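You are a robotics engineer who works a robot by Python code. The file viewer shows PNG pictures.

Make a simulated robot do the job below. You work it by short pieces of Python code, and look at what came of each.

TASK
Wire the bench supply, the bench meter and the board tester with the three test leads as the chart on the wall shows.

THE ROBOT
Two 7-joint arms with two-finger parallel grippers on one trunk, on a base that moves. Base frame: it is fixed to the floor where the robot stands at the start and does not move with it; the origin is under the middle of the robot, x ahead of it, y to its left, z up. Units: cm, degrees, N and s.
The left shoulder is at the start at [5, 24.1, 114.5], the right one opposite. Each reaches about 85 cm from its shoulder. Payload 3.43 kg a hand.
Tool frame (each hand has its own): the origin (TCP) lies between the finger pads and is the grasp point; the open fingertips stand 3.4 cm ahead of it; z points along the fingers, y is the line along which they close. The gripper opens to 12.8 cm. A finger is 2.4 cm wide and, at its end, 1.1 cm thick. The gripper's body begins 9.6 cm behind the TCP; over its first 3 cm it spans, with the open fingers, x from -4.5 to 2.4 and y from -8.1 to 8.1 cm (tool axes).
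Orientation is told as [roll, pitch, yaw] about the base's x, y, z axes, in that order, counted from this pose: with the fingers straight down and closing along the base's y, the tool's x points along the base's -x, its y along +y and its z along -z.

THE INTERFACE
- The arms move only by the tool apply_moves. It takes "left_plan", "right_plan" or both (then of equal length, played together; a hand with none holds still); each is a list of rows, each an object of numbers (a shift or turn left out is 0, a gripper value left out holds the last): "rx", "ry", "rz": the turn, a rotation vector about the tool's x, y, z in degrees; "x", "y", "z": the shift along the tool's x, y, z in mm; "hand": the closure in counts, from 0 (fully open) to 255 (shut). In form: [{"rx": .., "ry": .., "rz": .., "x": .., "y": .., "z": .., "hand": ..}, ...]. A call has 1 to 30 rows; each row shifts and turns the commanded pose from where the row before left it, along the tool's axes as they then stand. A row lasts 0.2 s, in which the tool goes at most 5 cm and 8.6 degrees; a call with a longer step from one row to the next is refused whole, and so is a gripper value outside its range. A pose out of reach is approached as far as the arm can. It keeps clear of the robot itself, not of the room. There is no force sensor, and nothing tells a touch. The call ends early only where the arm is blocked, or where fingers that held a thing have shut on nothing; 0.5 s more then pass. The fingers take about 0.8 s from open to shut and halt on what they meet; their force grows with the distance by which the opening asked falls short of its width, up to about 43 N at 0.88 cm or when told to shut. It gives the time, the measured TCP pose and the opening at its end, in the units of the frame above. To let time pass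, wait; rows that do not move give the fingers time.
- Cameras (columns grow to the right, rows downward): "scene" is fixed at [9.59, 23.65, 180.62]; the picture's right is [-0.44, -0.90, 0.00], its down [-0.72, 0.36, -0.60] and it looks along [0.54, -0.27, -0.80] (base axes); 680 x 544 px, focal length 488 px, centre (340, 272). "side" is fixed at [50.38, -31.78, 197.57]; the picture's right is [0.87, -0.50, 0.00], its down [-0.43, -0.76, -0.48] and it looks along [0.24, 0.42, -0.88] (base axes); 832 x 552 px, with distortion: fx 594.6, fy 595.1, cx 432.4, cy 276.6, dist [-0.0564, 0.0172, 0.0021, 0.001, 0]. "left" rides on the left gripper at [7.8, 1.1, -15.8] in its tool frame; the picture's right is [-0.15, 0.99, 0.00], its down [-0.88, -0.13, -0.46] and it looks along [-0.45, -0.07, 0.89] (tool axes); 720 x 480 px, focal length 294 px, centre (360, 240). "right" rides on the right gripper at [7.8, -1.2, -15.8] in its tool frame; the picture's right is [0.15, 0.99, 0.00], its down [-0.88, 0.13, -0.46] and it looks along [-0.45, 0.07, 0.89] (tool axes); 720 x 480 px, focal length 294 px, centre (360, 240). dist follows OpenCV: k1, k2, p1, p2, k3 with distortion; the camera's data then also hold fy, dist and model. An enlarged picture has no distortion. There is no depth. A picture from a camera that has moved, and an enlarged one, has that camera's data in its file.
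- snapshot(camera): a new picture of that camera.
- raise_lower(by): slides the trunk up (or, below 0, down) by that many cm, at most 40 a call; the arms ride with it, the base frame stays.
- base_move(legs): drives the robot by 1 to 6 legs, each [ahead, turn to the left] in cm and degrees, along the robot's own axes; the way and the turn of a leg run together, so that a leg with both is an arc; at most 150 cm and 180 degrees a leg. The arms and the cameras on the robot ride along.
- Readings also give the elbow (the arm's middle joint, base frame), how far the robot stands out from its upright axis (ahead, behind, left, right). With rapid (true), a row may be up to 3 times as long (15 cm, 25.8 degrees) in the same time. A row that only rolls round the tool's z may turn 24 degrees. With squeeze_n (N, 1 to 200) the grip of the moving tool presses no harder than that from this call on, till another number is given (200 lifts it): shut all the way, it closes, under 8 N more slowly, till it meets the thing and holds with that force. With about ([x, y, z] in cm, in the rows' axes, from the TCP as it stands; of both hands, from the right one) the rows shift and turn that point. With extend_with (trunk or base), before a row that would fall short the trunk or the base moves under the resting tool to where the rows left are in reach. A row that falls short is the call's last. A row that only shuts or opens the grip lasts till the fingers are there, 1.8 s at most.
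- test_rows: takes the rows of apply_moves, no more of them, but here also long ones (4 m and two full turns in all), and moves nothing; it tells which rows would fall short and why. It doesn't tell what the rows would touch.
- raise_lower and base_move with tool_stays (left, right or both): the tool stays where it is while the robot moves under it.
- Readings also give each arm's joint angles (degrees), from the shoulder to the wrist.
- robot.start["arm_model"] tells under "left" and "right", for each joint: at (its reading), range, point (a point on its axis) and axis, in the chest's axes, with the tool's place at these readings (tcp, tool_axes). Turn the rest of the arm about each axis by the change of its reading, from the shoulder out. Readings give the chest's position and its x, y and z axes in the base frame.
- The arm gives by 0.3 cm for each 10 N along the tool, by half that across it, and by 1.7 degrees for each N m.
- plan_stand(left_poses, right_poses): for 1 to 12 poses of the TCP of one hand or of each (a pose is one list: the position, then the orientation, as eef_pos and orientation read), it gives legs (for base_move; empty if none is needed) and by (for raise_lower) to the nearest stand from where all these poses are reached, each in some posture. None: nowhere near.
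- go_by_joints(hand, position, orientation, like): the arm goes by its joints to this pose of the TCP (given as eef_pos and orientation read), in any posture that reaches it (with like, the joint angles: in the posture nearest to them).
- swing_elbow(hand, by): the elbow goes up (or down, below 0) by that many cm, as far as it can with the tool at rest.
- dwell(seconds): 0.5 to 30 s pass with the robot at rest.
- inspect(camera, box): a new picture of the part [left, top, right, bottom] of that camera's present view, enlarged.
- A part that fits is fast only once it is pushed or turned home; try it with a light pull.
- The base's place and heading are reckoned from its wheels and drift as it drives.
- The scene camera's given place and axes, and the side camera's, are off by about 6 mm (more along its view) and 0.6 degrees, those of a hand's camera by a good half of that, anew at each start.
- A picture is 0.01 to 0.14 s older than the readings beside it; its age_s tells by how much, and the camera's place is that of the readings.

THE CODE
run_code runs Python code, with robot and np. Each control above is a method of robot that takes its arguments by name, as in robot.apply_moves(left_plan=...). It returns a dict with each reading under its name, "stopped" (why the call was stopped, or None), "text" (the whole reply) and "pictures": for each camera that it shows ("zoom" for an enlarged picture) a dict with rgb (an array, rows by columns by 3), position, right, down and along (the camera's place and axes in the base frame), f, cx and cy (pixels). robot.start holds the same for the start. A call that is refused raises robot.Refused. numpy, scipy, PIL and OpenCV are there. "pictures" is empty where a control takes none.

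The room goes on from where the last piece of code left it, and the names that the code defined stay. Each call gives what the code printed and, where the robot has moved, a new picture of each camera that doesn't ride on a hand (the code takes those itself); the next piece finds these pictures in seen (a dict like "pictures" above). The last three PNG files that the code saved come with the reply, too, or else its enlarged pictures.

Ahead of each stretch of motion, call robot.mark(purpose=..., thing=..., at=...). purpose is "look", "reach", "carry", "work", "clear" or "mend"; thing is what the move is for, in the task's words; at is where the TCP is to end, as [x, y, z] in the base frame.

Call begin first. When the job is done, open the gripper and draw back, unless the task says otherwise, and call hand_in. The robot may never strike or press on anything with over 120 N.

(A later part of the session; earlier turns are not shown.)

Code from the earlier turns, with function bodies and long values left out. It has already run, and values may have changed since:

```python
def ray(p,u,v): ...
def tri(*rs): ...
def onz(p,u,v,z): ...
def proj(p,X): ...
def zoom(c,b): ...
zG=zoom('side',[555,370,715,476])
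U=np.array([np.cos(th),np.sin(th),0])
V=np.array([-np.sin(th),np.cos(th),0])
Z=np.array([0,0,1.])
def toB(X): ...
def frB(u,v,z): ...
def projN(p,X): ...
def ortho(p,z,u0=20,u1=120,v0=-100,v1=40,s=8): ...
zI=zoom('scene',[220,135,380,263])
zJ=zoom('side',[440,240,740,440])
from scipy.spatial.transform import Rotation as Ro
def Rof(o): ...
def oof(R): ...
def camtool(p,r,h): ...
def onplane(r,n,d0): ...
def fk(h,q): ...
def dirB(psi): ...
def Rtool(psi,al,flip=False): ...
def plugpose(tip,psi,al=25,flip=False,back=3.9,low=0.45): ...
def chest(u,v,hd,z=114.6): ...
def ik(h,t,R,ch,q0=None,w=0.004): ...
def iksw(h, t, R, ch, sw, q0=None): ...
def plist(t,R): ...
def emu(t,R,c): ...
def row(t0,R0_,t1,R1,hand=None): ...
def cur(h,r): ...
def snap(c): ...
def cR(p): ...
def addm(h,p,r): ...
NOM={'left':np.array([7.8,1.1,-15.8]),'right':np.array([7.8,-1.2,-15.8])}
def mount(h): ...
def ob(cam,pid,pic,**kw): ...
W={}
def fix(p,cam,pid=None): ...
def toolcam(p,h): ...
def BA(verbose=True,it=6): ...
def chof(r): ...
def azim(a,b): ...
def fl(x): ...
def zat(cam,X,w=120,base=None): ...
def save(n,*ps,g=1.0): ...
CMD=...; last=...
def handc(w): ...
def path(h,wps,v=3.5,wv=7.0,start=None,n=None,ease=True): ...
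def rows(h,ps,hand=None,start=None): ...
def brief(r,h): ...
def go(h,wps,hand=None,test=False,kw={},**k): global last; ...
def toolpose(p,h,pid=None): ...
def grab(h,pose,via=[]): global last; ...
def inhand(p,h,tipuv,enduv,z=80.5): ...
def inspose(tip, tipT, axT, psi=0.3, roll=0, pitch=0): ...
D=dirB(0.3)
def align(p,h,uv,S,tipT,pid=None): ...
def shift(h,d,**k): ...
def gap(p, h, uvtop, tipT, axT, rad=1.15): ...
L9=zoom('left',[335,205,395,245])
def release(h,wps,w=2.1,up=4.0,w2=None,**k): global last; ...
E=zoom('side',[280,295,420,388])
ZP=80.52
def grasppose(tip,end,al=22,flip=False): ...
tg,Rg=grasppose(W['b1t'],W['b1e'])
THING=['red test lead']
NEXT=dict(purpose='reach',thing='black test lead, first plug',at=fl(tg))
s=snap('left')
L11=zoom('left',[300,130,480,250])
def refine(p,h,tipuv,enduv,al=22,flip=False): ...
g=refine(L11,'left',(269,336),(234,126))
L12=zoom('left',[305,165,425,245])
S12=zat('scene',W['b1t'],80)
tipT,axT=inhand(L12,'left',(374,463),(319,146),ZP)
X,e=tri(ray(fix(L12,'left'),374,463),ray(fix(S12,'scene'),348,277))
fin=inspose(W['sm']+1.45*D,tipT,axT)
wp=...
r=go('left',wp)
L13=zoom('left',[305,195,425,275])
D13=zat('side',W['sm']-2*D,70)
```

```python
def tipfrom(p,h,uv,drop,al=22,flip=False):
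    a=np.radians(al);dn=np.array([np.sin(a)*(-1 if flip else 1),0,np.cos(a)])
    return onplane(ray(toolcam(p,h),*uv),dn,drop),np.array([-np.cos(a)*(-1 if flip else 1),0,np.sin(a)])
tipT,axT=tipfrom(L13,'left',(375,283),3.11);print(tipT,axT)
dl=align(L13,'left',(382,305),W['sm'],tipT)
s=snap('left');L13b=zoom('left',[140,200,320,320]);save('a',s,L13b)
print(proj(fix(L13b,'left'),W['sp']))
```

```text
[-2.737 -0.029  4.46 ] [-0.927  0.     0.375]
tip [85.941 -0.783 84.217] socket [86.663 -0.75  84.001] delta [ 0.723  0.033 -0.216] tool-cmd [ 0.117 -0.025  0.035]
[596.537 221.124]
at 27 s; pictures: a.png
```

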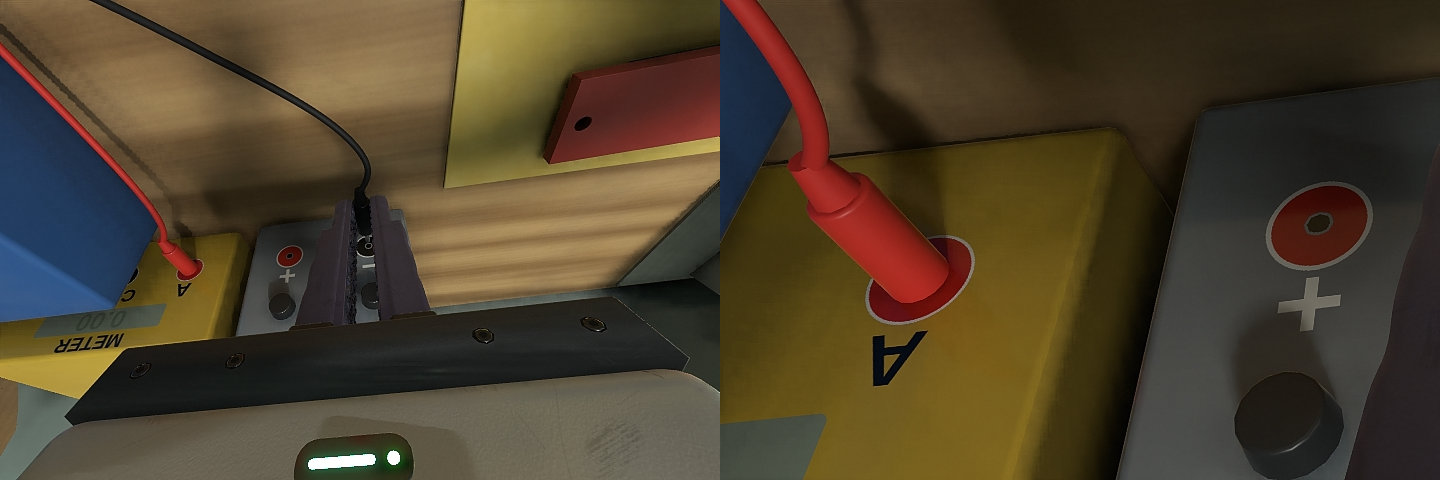

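```python
def enter(h,d,into=0.3):
    t,R=CMD[h];lat=d-D*(d@D)
    return go(h,[(t+lat+D*max((d@D)-0.3,0.1),R),(t+d+into*D,R)],v=0.4,ease=False)
robot.mark(purpose='work',thing='black test lead into supply minus',at=fl(fin[0]))
r=enter('left',0.76*D+0.03*V-0.22*Z)
L14=zoom('left',[305,195,425,275]);save('a',L14,g=1.3)
```

```text
left t 28.3 stop None pos [82.599 -0.649 87.02 ] err [-0.049  0.085 -0.017] rot err [-0.276 -0.229 -0.09 ] w 1.03 q [102.8, 39.6, -116.9, 106.2, -109.2, 65.7, -95.6] elbow [ 64.292  25.681 119.4  ] chest z 114.5
at 28 s; pictures: scene, side, a.png
```

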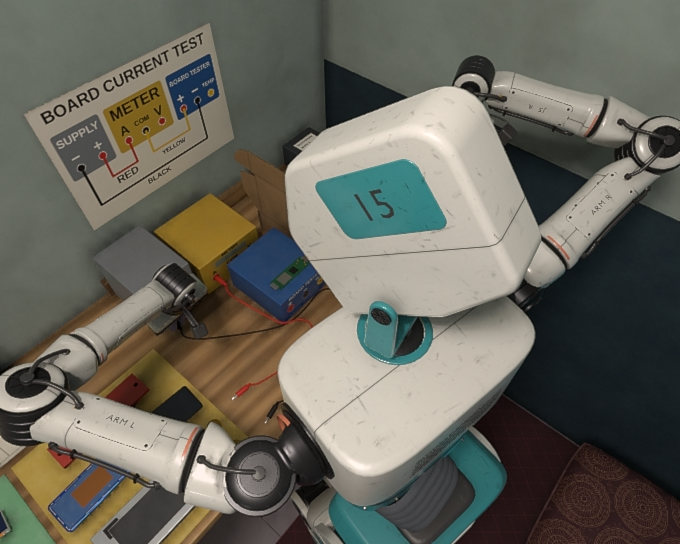

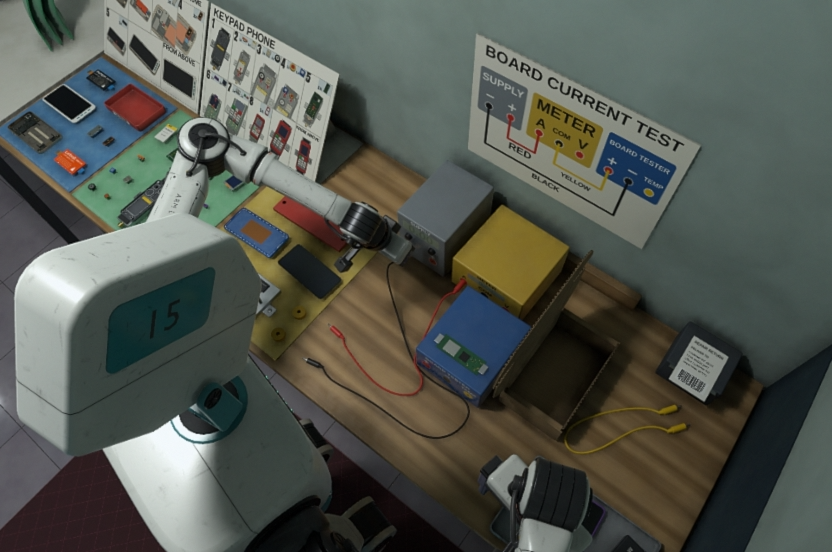

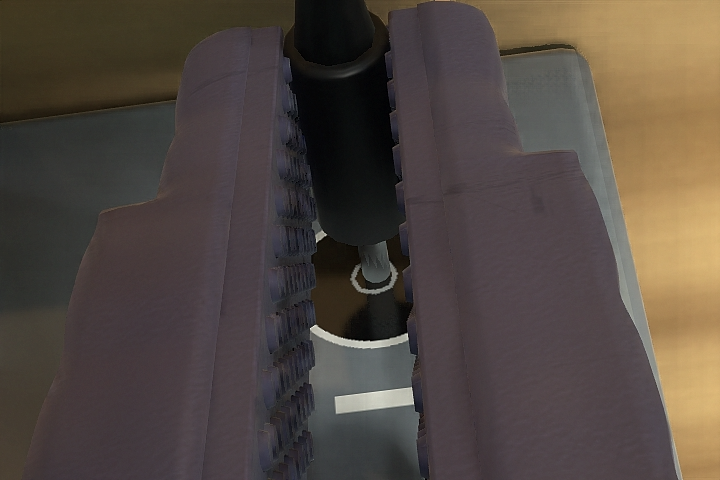

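```python
r=shift('left',2.15*D,v=0.4,ease=False)
L15=zoom('left',[305,195,425,275]);D15=zat('side',W['sm']-2*D,70);save('a',L15,D15,g=1.3)
```

```text
left t 29.8 stop None pos [84.01  -0.822 86.96 ] err [-0.788 -0.099 -0.077] rot err [-0.164  1.07   0.19 ] w 1.04 q [102.1, 38.6, -116.1, 101.7, -106.1, 65.1, -100.1] elbow [ 64.67   25.157 119.16 ] chest z 114.64
at 30 s; pictures: scene, side, a.png
```

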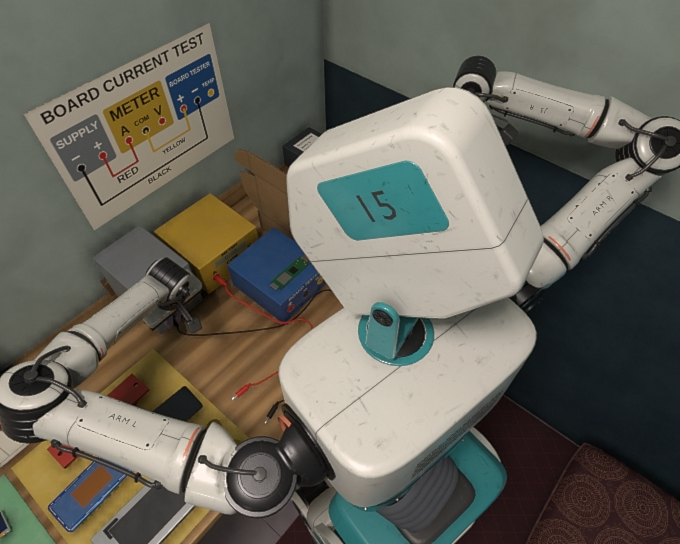

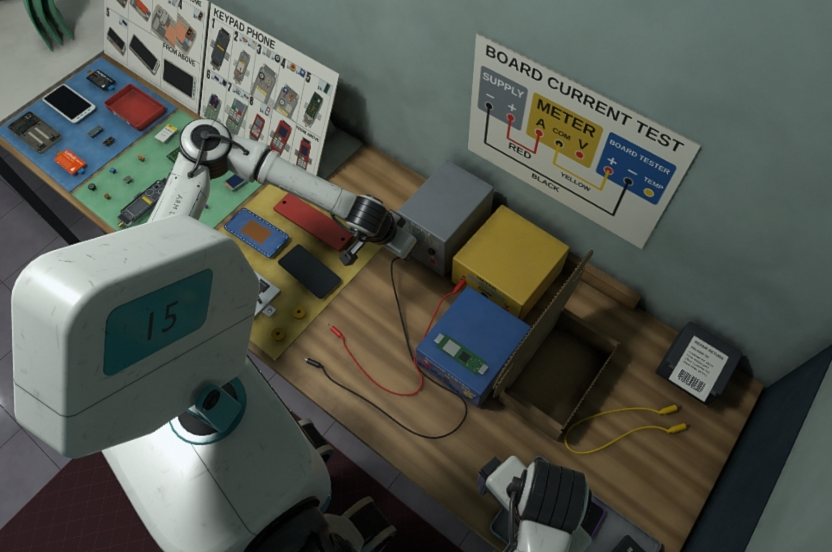

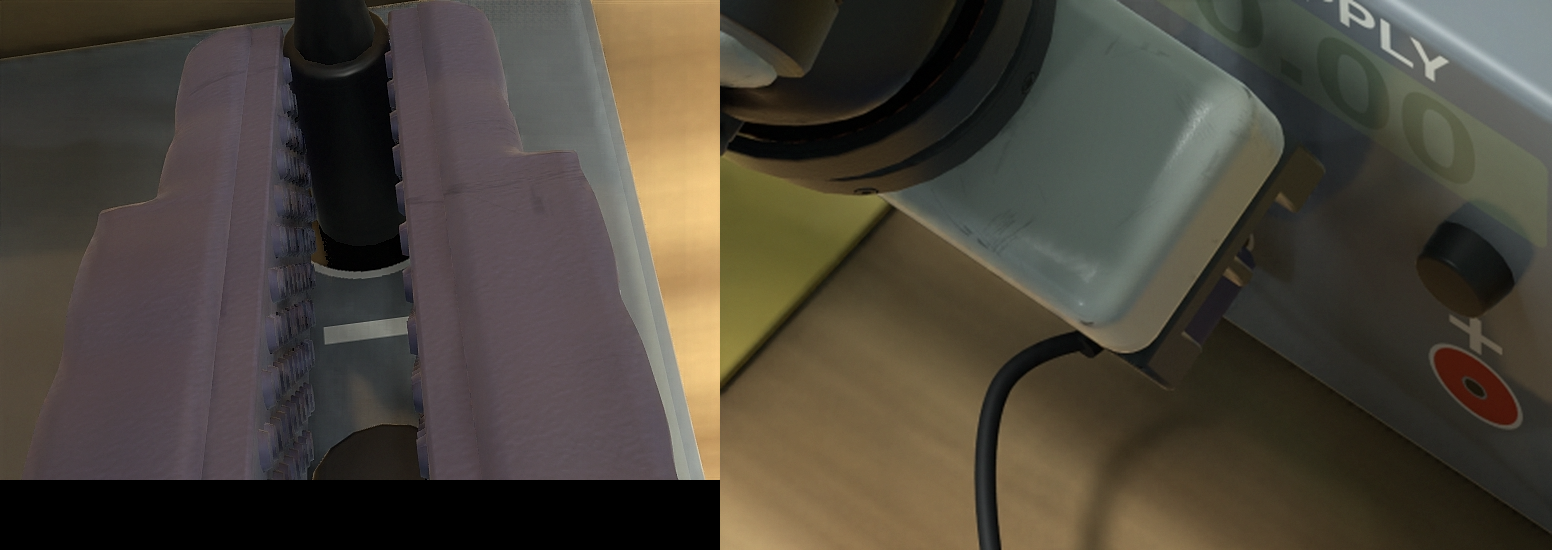

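```python
L16=zoom('left',[335,205,395,245]);save('a',L9,L16,g=2.2)
for p in(L9,L16):
    c=p['rgb'][340:450,345:365].astype(float).mean(1);print([(340+i,*c[i].round().astype(int).tolist()) for i in range(10,104,2)])
```

```text
[(350, 92, 18, 12), (352, 93, 17, 12), (354, 93, 20, 15), (356, 57, 6, 3), (358, 42, 3, 2), (360, 42, 4, 2), (362, 41, 3, 2), (364, 42, 3, 2), (366, 43, 4, 2), (368, 42, 3, 2), (370, 43, 3, 2), (372, 43, 3, 2), (374, 44, 4, 2), (376, 44, 3, 2), (378, 45, 3, 2), (380, 45, 4, 2), (382, 46, 4, 2), (384, 46, 4, 2), (386, 47, 5, 3), (388, 48, 5, 4), (390, 47, 4, 4), (392, 48, 4, 3), (394, 48, 4, 3), (396, 49, 5, 3), (398, 50, 4, 3), (400, 51, 5, 4), (402, 51, 4, 3), (404, 52, 4, 3), (406, 53, 5, 3), (408, 49, 3, 1), (410, 54, 23, 21), (412, 64, 54, 51), (414, 63, 60, 57), (416, 63, 59, 56), (418, 64, 58, 51), (420, 56, 45, 24), (422, 54, 39, 8), (424, 55, 40, 7), (426, 55, 40, 7), (428, 56, 41, 8), (430, 56, 41, 8), (432, 56, 41, 8), (434, 56, 41, 8), (436, 56, 41, 8), (438, 57, 41, 8), (440, 57, 42, 8), (442, 58, 42, 8)]
[(350, 14, 15, 15), (352, 14, 15, 15), (354, 14, 16, 15), (356, 15, 16, 15), (358, 15, 16, 15), (360, 15, 16, 15), (362, 16, 17, 16), (364, 15, 16, 16), (366, 16, 16, 16), (368, 16, 16, 16), (370, 18, 19, 18), (372, 6, 6, 6), (374, 3, 3, 3), (376, 4, 4, 4), (378, 4, 4, 4), (380, 4, 4, 4), (382, 4, 4, 4), (384, 4, 4, 4), (386, 4, 4, 4), (388, 4, 4, 4), (390, 4, 4, 4), (392, 4, 4, 4), (394, 4, 4, 4), (396, 4, 4, 4), (398, 4, 4, 4), (400, 4, 4, 4), (402, 4, 4, 4), (404, 4, 4, 4), (406, 4, 4, 4), (408, 4, 4, 4), (410, 4, 4, 4), (412, 4, 4, 4), (414, 4, 4, 4), (416, 4, 4, 4), (418, 4, 4, 4), (420, 2, 2, 2), (422, 38, 39, 37), (424, 81, 82, 78), (426, 92, 93, 89), (428, 93, 93, 89), (430, 93, 93, 89), (432, 94, 93, 89), (434, 96, 96, 92),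 (436, 85, 86, 83), (438, 56, 58, 58), (440, 46, 49, 51), (442, 47, 50, 51)]
at 30 s; pictures: a.png
```

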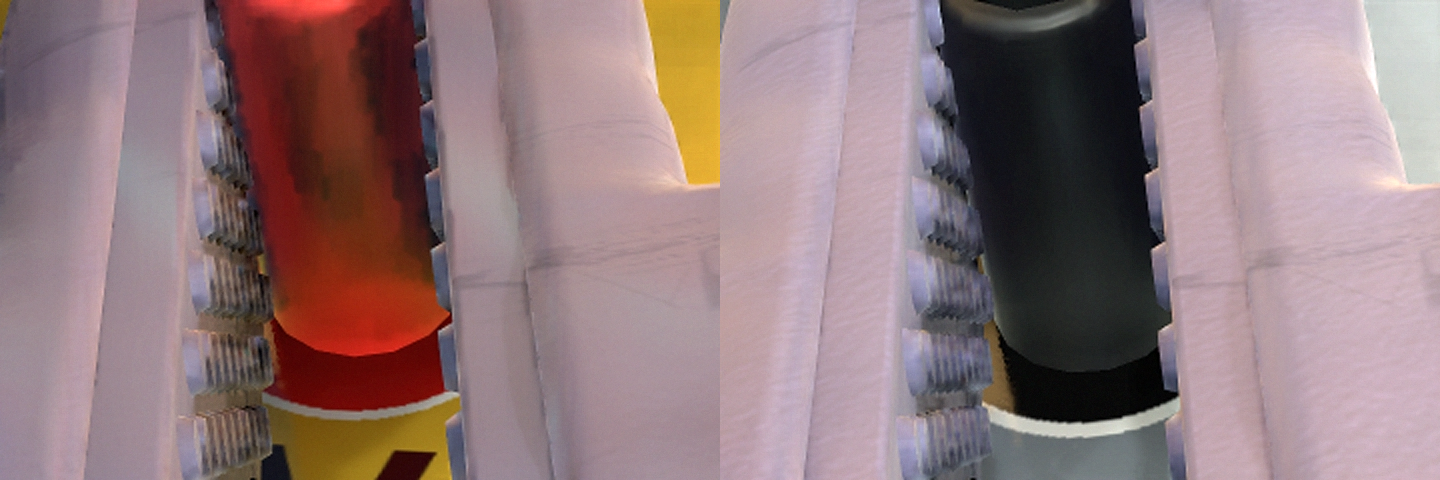

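```python
r=shift('left',-1.02*D,v=0.5,ease=False)
L17=zoom('left',[335,205,395,245]);E=zoom('side',[290,250,530,450]);save('a',L17,g=2);save('b',E,g=1.3)
print(proj(fix(E,'side'),W['r2t']),proj(fix(E,'side'),W['r2e']))
```

```text
left t 30.7 stop None pos [83.798 -0.864 87.1  ] err [ 0.019 -0.136  0.063] rot err [ 0.    -0.029  0.096] w 1.03 q [103.4, 38.7, -117.8, 103.4, -107.5, 64.1, -97.9] elbow [ 64.351  25.354 119.35 ] chest z 114.39
[191.49  201.742] [235.709 243.162]
at 31 s; pictures: scene, side, a.png, b.png
```

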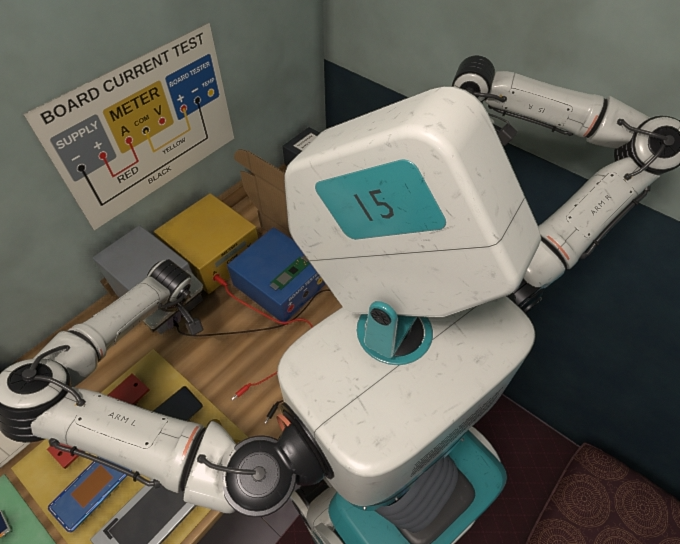

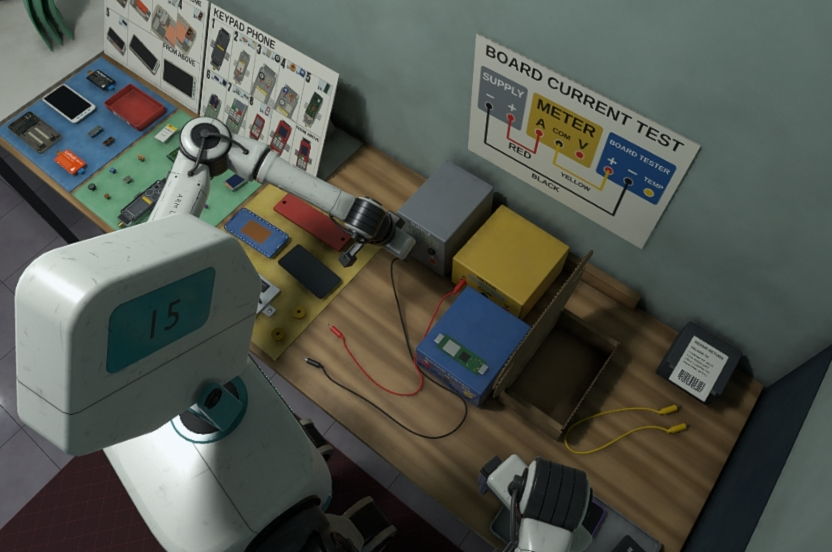

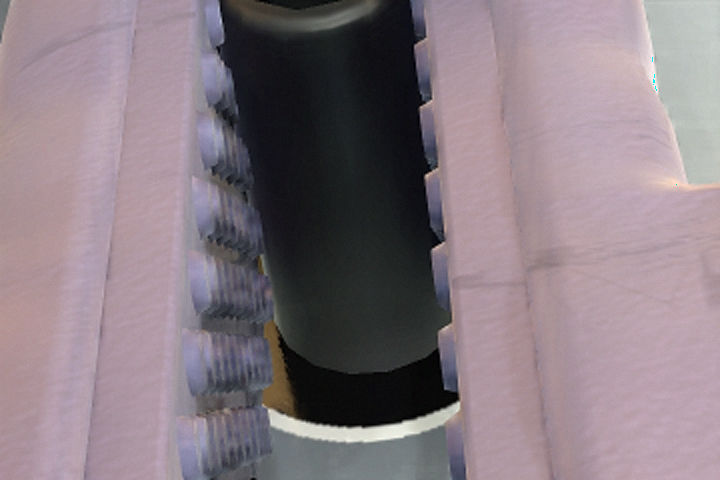

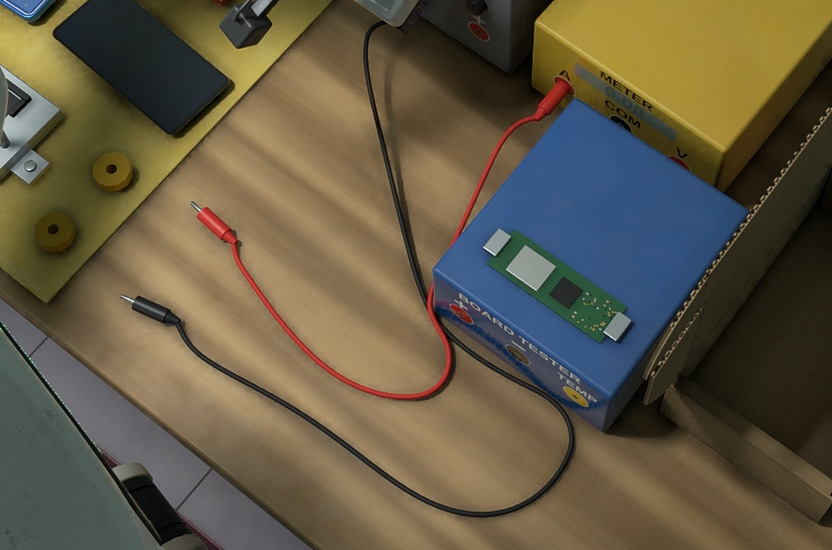

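```python
tg,Rg=grasppose(W['r2t'],W['r2e']);print(toB(tg))
THING=['black test lead'];NEXT=dict(purpose='reach',thing='red test lead, second plug',at=fl(tg))
r=release('left',[(frB(75,-1,92),Rtool(28,22)),(tg+5*Z+1.5*U,Rtool(78,22)),(tg+3*Z,Rg)],w=3.0,up=3.5)
s=snap('left');L18=zoom('left',[300,130,480,250]);save('a',s,L18)
```

```text
[61.732 -1.663 83.702]
opened 3.04 None
left t 34.9 stop None pos [61.784 -1.487 86.63 ] err [ 0.052  0.176 -0.072] rot err [ 0.174 -0.    -0.064] w 3.04 q [101.5, 22.6, -113.7, 120.2, -86.1, 89.7, 10.3] elbow [ 66.738  17.005 119.8  ] chest z 114.47
at 35 s; pictures: scene, side, a.png
```

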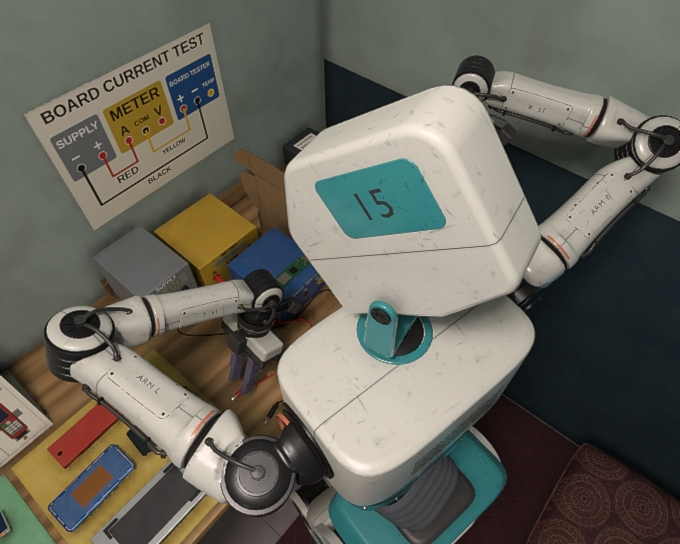

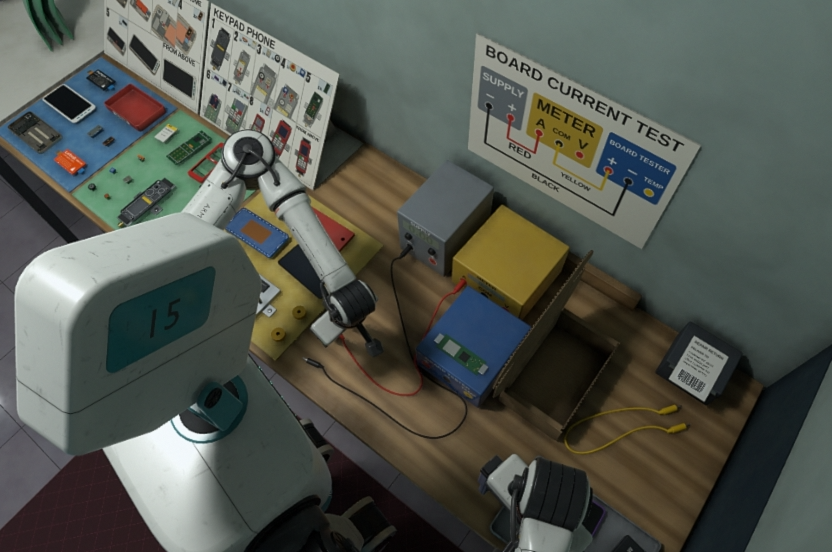

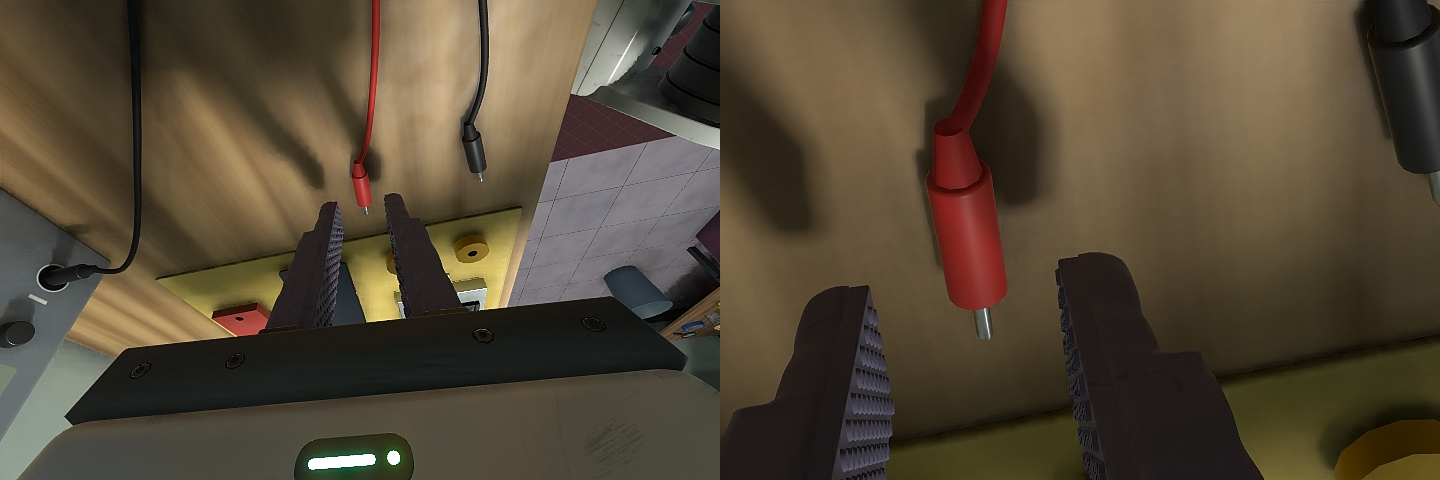

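```python
g=refine(L18,'left',(266,337),(229,128))
r=grab('left',g)
L19=zoom('left',[305,165,425,245]);addm('left',L19,r);print(toB(toolpose(L19,'left')[0]))
assert 0.9<r['left_gripper_width']<1.25
fin=inspose(W['sp']+1.45*D,tipT,axT)
robot.mark(purpose='carry',thing='red test lead to supply plus',at=fl(fin[0]))
wp=[inspose(frB(64,2.2,86),tipT,axT,psi=74),inspose(frB(75,-4,87.5),tipT,axT,psi=28),inspose(W['sp']-3.5*D+1.6*Z,tipT,axT,psi=4),inspose(W['sp']-0.7*D-0.05*Z,tipT,axT)]
r=go('left',wp)
L20=zoom('left',[305,195,425,275]);addm('left',L20,r);s=snap('left')
save('a',L19,L20,g=1.3);save('b',s)
```

```text
tip [62.034  2.511 80.52 ] end [61.603 -2.601 80.52 ] len 5.129567555109832 az 85.18292425169125 tool err [-0.013  0.018 -0.06 ] grasp [61.687 -1.606 83.702]
left t 36.3 stop None pos [61.781 -1.756 83.55 ] err [ 0.081 -0.132 -0.152] rot err [-0.106 -0.1   -0.016] w 1.0 q [97.9, 21.2, -116.1, 118.0, -89.7, 87.7, 11.6] elbow [ 67.24   15.996 118.04 ] chest z 114.47
[61.683 -1.781 83.465]
left t 39.7 stop None pos [81.924 -7.166 86.99 ] err [0.114 0.    0.001] rot err [ 0.262 -0.1   -0.092] w 1.0 q [102.2, 28.7, -116.0, 101.6, -106.7, 66.3, -90.1] elbow [ 66.396  19.917 119.55 ] chest z 114.49
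at 40 s; pictures: scene, side, a.png, b.png
```

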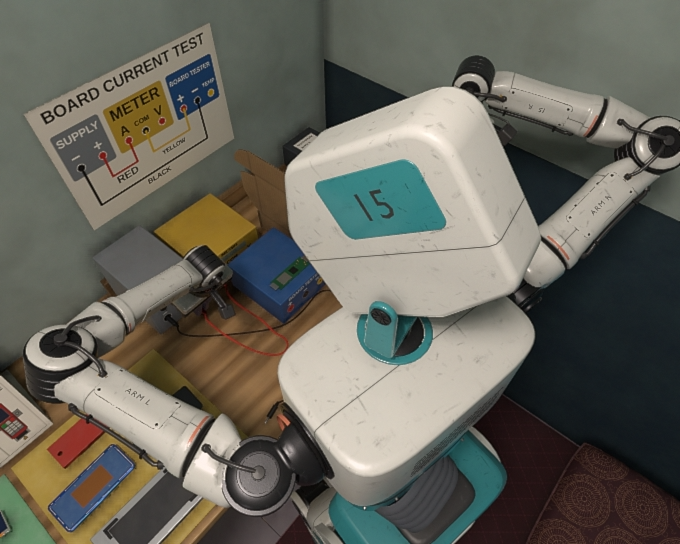

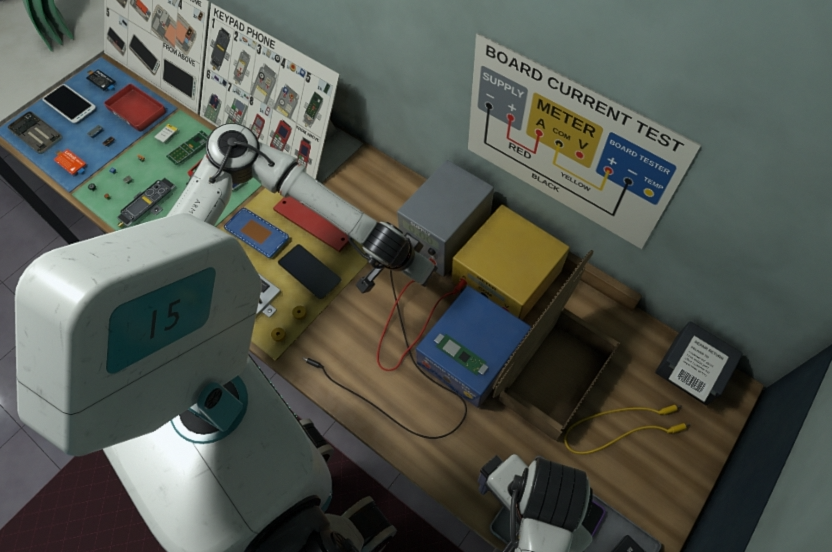

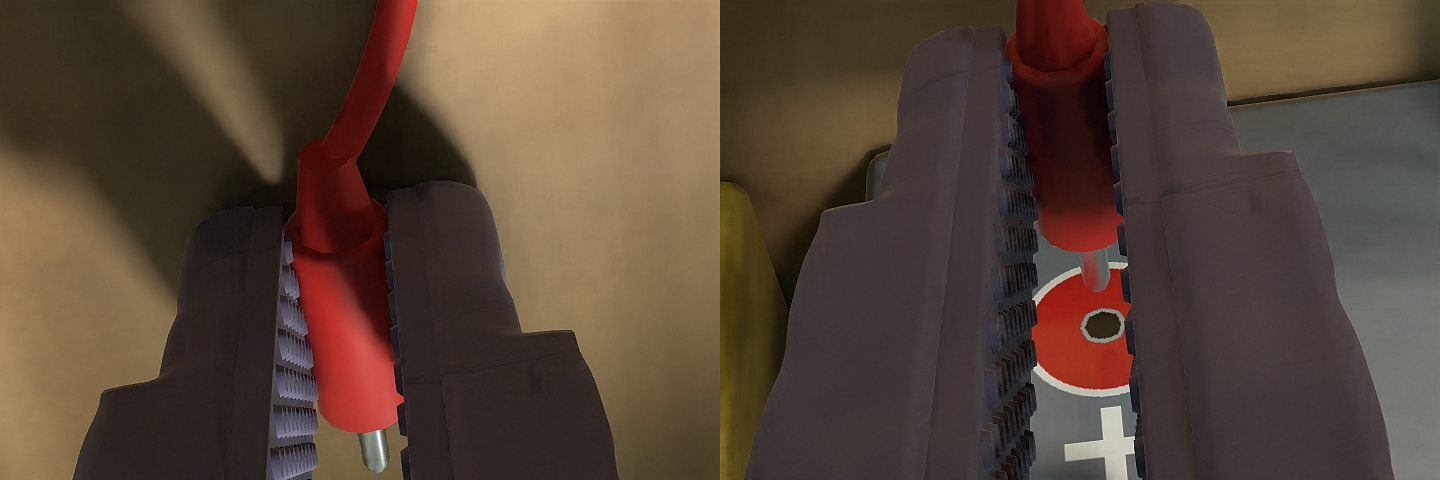

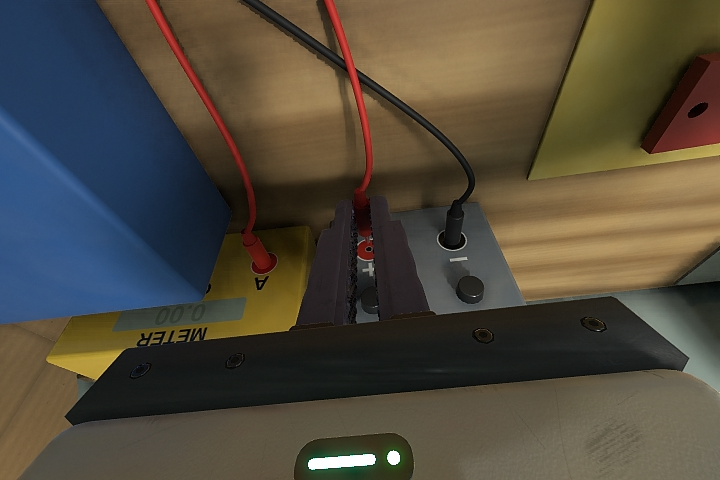

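```python
tipT,axT=tipfrom(L20,'left',(376,289),3.03);print(tipT,axT)
dl=align(L20,'left',(384,325),W['sp'],tipT)
assert abs(dl[2])<0.3
robot.mark(purpose='work',thing='red test lead into supply plus',at=fl(fin[0]))
r=enter('left',dl+0.05*D)
L21=zoom('left',[305,195,425,275]);save('a',L21,g=1.3)
```

```text
[-2.782 -0.028  4.392] [-0.927  0.     0.375]
tip [86.082 -7.228 84.004] socket [86.718 -7.198 84.088] delta [0.636 0.03  0.084] tool-cmd [ 0.047 -0.035  0.044]
left t 40.8 stop None pos [82.851 -7.15  87.02 ] err [ 0.055 -0.015 -0.053] rot err [ 0.125  0.1   -0.186] w 1.0 q [101.9, 28.4, -115.6, 99.1, -105.8, 66.0, -92.4] elbow [ 66.393  20.146 119.32 ] chest z 114.49
at 41 s; pictures: scene, side, a.png
```

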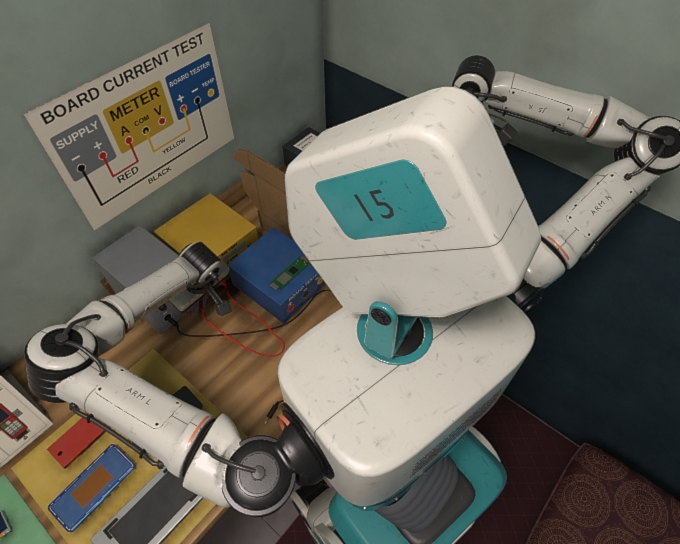

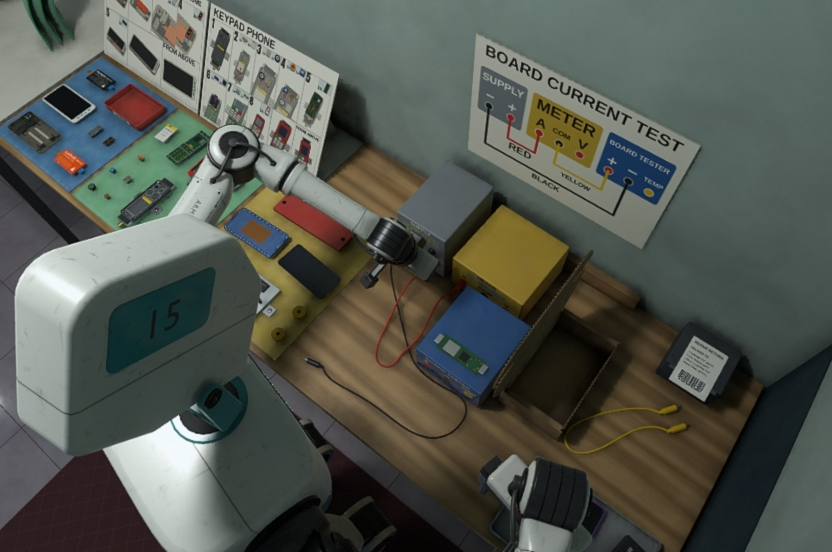

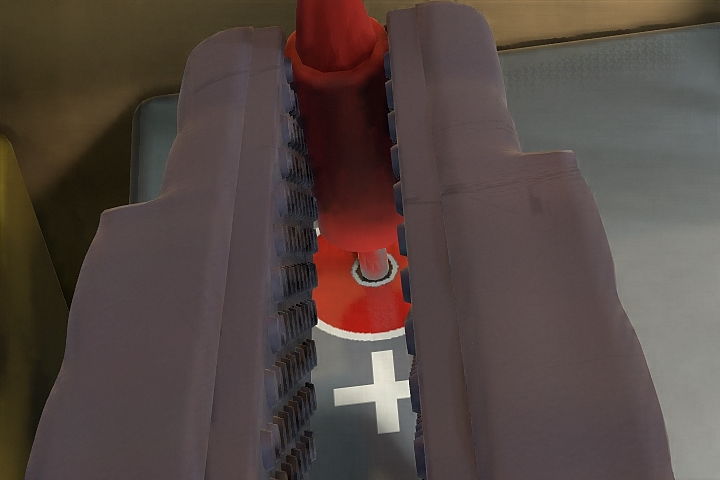

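```python
r=shift('left',2.0*D,v=0.4,ease=False)
L22=zoom('left',[335,205,395,245]);save('a',L9,L22,g=2)
```

```text
left t 42.3 stop None pos [84.041 -7.123 87.13 ] err [-0.754  0.001  0.057] rot err [-0.027  0.9    0.187] w 1.0 q [101.3, 27.6, -115.2, 95.3, -103.6, 65.8, -96.1] elbow [ 66.597  19.488 119.12 ] chest z 114.45
at 42 s; pictures: scene, side, a.png
```

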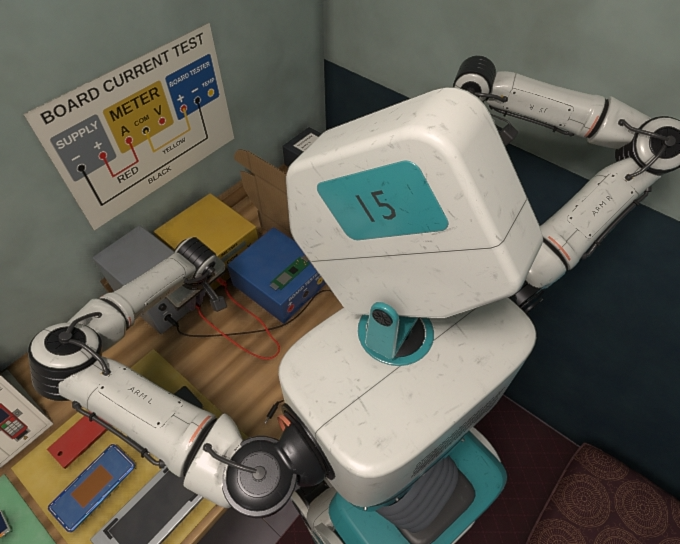

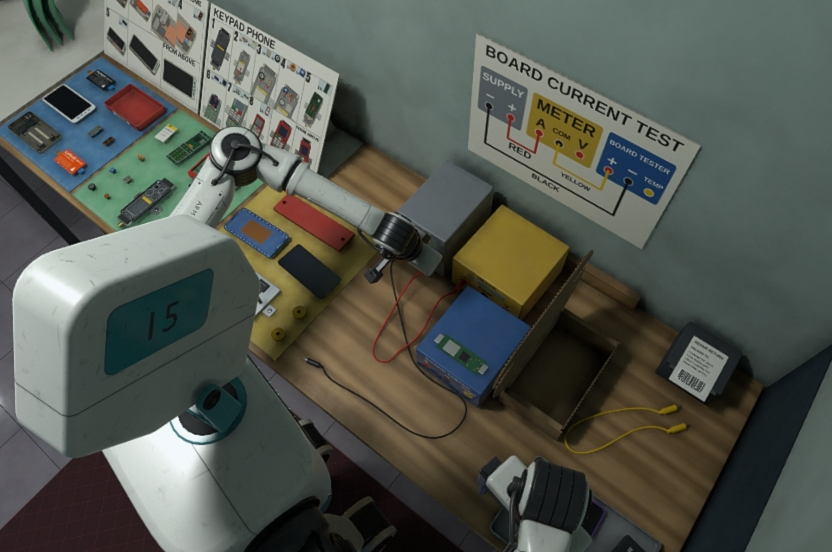

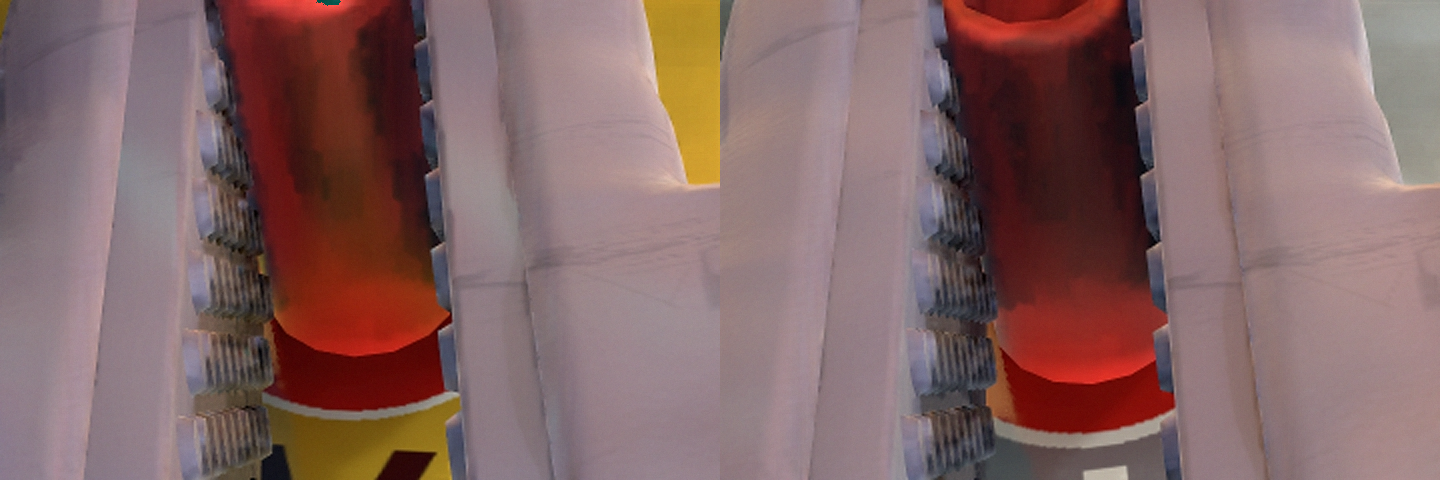

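```python
r=shift('left',-1.03*D,v=0.5,ease=False)
L23=zoom('left',[335,205,395,245]);save('a',L22,L23,g=2)
CH=chof(r)
LID=[]
for k,(a,b) in {'lid top front':((416,244),(205,303)),'lid flap front':((502,379),(147,402)),'lid back':((66,68),(419,30)),'box FR top':((579,370),(333,521))}.items():
    X,e=tri(ray(fix(zI,'scene'),*a),ray(fix(zJ,'side'),*b));print(k,toB(X),e)
for uv in[(66,68),(116,66),(260,150),(416,244),(470,295),(502,379),(484,402),(484,470),(425,492)]:
    LID.append(onplane(ray(fix(zI,'scene'),*uv),V,-36.4));print(uv,toB(LID[-1]))
ypx=[(533,221),(470,200),(400,200),(300,213),(200,238),(110,275),(62,320),(55,370),(85,412),(140,426),(220,408),(320,358),(410,311),(490,293),(540,298),(580,317)]
YC=np.array([onz(fix(zG,'side'),*p,80.15) for p in ypx]);print('yellow len',np.linalg.norm(np.diff(YC,axis=0),axis=1).sum(),[toB(y)[:2].round(1).tolist() for y in YC])
LIDP=np.array([a+(b-a)*s for a,b in zip(LID,LID[1:]) for s in np.linspace(0,1,6)])
def segd(a,b,Pn):
    ab=b-a;s=np.clip((Pn-a)@ab/(ab@ab),0,1);return np.linalg.norm(Pn-a-s[:,None]*ab,axis=1).min()
def armpts(h,q):
    t,R,ps=fk(h,q);f=lambda x:CH[1]@x+CH[0]
    return f(ps[1]),f(ps[3]),f(ps[5]),f(t),CH[1]@R
def lidclear(h,q):
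    S,E_,Wr,t,R=armpts(h,q)
    return np.round([segd(S,E_,LIDP)-7,segd(E_,Wr,LIDP)-5.5,segd(Wr,t-10*R[:,2],LIDP)-6,segd(t+R@[0,-7,-11],t+R@[0,7,-11],LIDP)-3,np.linalg.norm(LIDP-(t+R@NOM[h]),axis=1).min()-3],1)
def hookpose(h,c,lean=0,beta=18):
    # c: middle of the outer edge at the near finger's end. lean>0: top of the hand to the left
    R=Rtool(90.3,0) if h=='left' else Rtool(-89.7,0)
    R=Ro.from_rotvec(-np.cross(Z,D)*beta,degrees=True).as_matrix()@Ro.from_rotvec(-D*lean,degrees=True).as_matrix()@R
    s=-np.sign(R[:,1]@D)
    return c-R@np.array([0,s*7.5,3.4]),R
np.set_printoptions(precision=1)
tipN=np.array([-2.7,0,4.4])
cand={'Lt-':('left',inspose(W['tm']-2*D,tipN,axT,roll=10)),'Lhook':('left',hookpose('left',frB(85.3,-25,87),20)),'Rhook':('right',hookpose('right',frB(85.3,-26,87),0)),
'Ry2':('right',grasppose(W['y2t'],W['y2t']-dirB(-37),26)),'Rt+':('right',plugpose(W['tp']-2*D,0,26)),'RCOM':('right',plugpose(frB(88.3,-21.2,83.9),0,20)),'Rt-flip':('right',plugpose(W['tm']-2*D,0,28,True))}
for k,(h,p) in cand.items():
    for sw in(70,100,125):
        q,e,el,wr=iksw(h,*p,CH,sw);print(k,sw,q,round(e,2),el,wr,lidclear(h,q))
np.set_printoptions(precision=3)
```

```text
left t 43.1 stop None pos [83.929 -7.055 86.95 ] err [ 0.164  0.074 -0.123] rot err [ 0.1 -0.2  0. ] w 1.0 q [101.5, 28.0, -115.4, 96.9, -105.5, 65.7, -94.1] elbow [ 66.519  19.899 119.4  ] chest z 114.45
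lid top front [ 71.002 -36.514 106.857] [0.13, 0.13]
lid flap front [ 65.623 -36.59  100.732] [0.05, 0.05]
lid back [ 97.682 -36.484 103.8  ] [0.13, 0.13]
box FR top [ 70.935 -49.79   86.79 ] [0.15, 0.15]
(66, 68) [ 97.719 -36.4   103.931]
(116, 66) [ 93.036 -36.4   106.553]
(260, 150) [ 82.015 -36.4   106.888]
(416, 244) [ 71.046 -36.4   107.007]
(470, 295) [ 67.48 -36.4  105.74]
(502, 379) [ 65.4   -36.4   101.012]
(484, 402) [ 66.662 -36.4    98.322]
(484, 470) [ 66.745 -36.4    92.671]
(425, 492) [ 71.342 -36.4    87.112]
yellow len 44.83451470232891 [[88.4, -63.5], [87.6, -61.1], [85.9, -59.0], [83.0, -56.1], [79.8, -53.5], [76.3, -51.4], [73.7, -50.9], [71.9, -51.7], [71.2, -53.4], [72.0, -55.4], [74.5, -57.4], [78.5, -59.5], [82.2, -61.4], [84.8, -63.5], [85.8, -65.1], [86.1, -66.7]]
Lt- 70 [  68.6   -0.   -85.6  110.6 -133.5  102.8  -63.8] 0.0 [ 64.6   4.8 103.3] [ 51.8 -21.9 108.5] [34.2 15.6  9.7  7.8 19.7]
Lt- 100 [  92.7   -1.9 -103.1  110.6 -116.    82.2  -49.6] 0.0 [ 66.4   3.5 115.4] [ 51.8 -21.9 108.5] [34.  15.6  9.7  7.8 19.7]
Lt- 125 [ 111.8   -8.7 -116.2  110.6 -104.4   62.6  -42.1] 0.0 [ 63.3   0.5 124.9] [ 51.8 -21.9 108.5] [34.7 15.6  9.7  7.8 19.7]
Lhook 70 [  79.8    7.2  -71.4   56.7 -112.1   72.2  -34.8] 0.0 [ 67.1   8.4 109.6] [ 84.5 -15.8 113.4] [37.9 16.2 10.9 13.4  7.8]
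Lhook 100 [ 93.8   8.3 -99.9  56.7 -86.8  58.  -32.2] 0.0 [ 67.4   8.8 116.1] [ 84.5 -15.8 113.4] [39.3 16.2 10.9 13.4  7.8]
Lhook 125 [ 104.7    4.  -123.2   56.7  -62.3   46.5  -36.3] 0.0 [ 66.5   7.  121.2] [ 84.5 -15.8 113.4] [38.9 16.2 10.9 13.4  7.8]
Rhook 70 [  82.8    1.5  -71.    46.7 -117.5   83.   -59.1] 0.0 [ 57.7 -39.9 111.2] [ 84.1 -26.  115. ] [ 4.7  1.2  4.4  7.5 15.2]
Rhook 100 [ 94.4   2.5 -99.2  46.7 -90.6  71.4 -56.1] 0.0 [ 57.7 -40.3 116.5] [ 84.1 -26.  115. ] [ 8.1  3.8  4.4  7.5 15.2]
Rhook 125 [ 103.5   -0.9 -122.4   46.7  -66.8   61.6  -58.2] 0.0 [ 57.4 -38.7 120.6] [ 84.1 -26.  115. ] [11.1  6.   4.4  7.5 15.2]
Ry2 70 [  70.2   35.1  -63.    43.8 -126.2   66.6 -146. ] 0.0 [ 48.6 -55.8 106.4] [ 78.2 -60.9 104.9] [19.2 16.8 18.6 22.8 21.4]
Ry2 100 [  83.6   36.8  -98.8   43.8 -100.8   56.2 -140.9] 0.0 [ 49.2 -56.6 111.2] [ 78.2 -60.9 104.9] [20.7 17.3 18.6 22.8 21.4]
Ry2 125 [  93.8   33.2 -128.    43.8  -77.5   46.8 -141.1] 0.0 [ 50.4 -55.5 115. ] [ 78.2 -60.9 104.9] [20.2 16.9 18.6 22.8 21.4]
Rt+ 70 [  64.3   23.5  -83.1  134.  -136.6  104.3  -91.1] 0.0 [ 51.1 -50.4 102. ] [ 50.2 -21.  108.2] [13.1  9.7 12.6 10.5 20.8]
Rt+ 100 [  93.6   21.  -107.3  134.  -124.4   82.9  -73. ] 0.0 [ 54.4 -49.8 115.7] [ 50.2 -21.  108.2] [14.2 10.9 12.6 10.5 20.8]
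Rt+ 125 [ 114.8   11.1 -123.9  134.  -119.1   63.   -60.3] 0.0 [ 54.2 -44.7 126.3] [ 50.2 -21.  108.2] [18.9 13.9 12.6 10.5 20.8]
RCOM 70 [  73.4    8.1  -74.6   73.6 -125.    84.5 -129.5] 0.0 [ 56.  -43.1 106.1] [ 76.3 -21.2 109.2] [ 5.6 -1.3  9.2  9.6 11.9]
RCOM 100 [  91.2    8.7 -101.7   73.6 -102.8   67.9 -122. ] 0.0 [ 57.  -43.6 114.7] [ 76.3 -21.2 109.2] [ 8.5  1.8  9.2  9.6 11.9]
RCOM 125 [ 104.8    3.  -123.4   73.6  -83.3   52.8 -121. ] 0.0 [ 56.9 -40.8 121.3] [ 76.3 -21.2 109.2] [12.3  5.   9.2  9.6 11.9]
Rt-flip 70 [  60.1   35.5  -79.2  139.9 -140.   101.    82.1] 0.0 [ 46.6 -55.5 101.6] [ 49.3 -26.2 107.9] [19.8 12.1  9.   8.5 10.1]
Rt-flip 100 [  93.7   33.2 -110.1  139.9 -130.3   80.7  102.2] 0.0 [ 50.6 -55.3 115.5] [ 49.3 -26.2 107.9] [20.1 12.6  9.   8.5 10.1]
Rt-flip 125 [ 116.2   21.4 -130.2  139.9 -127.6   62.1  117.9] 0.0 [ 51.7 -49.9 126.3] [ 49.3 -26.2 107.9] [22.1 13.7  9.   8.5 10.1]
at 43 s; pictures: scene, side, a.png
```

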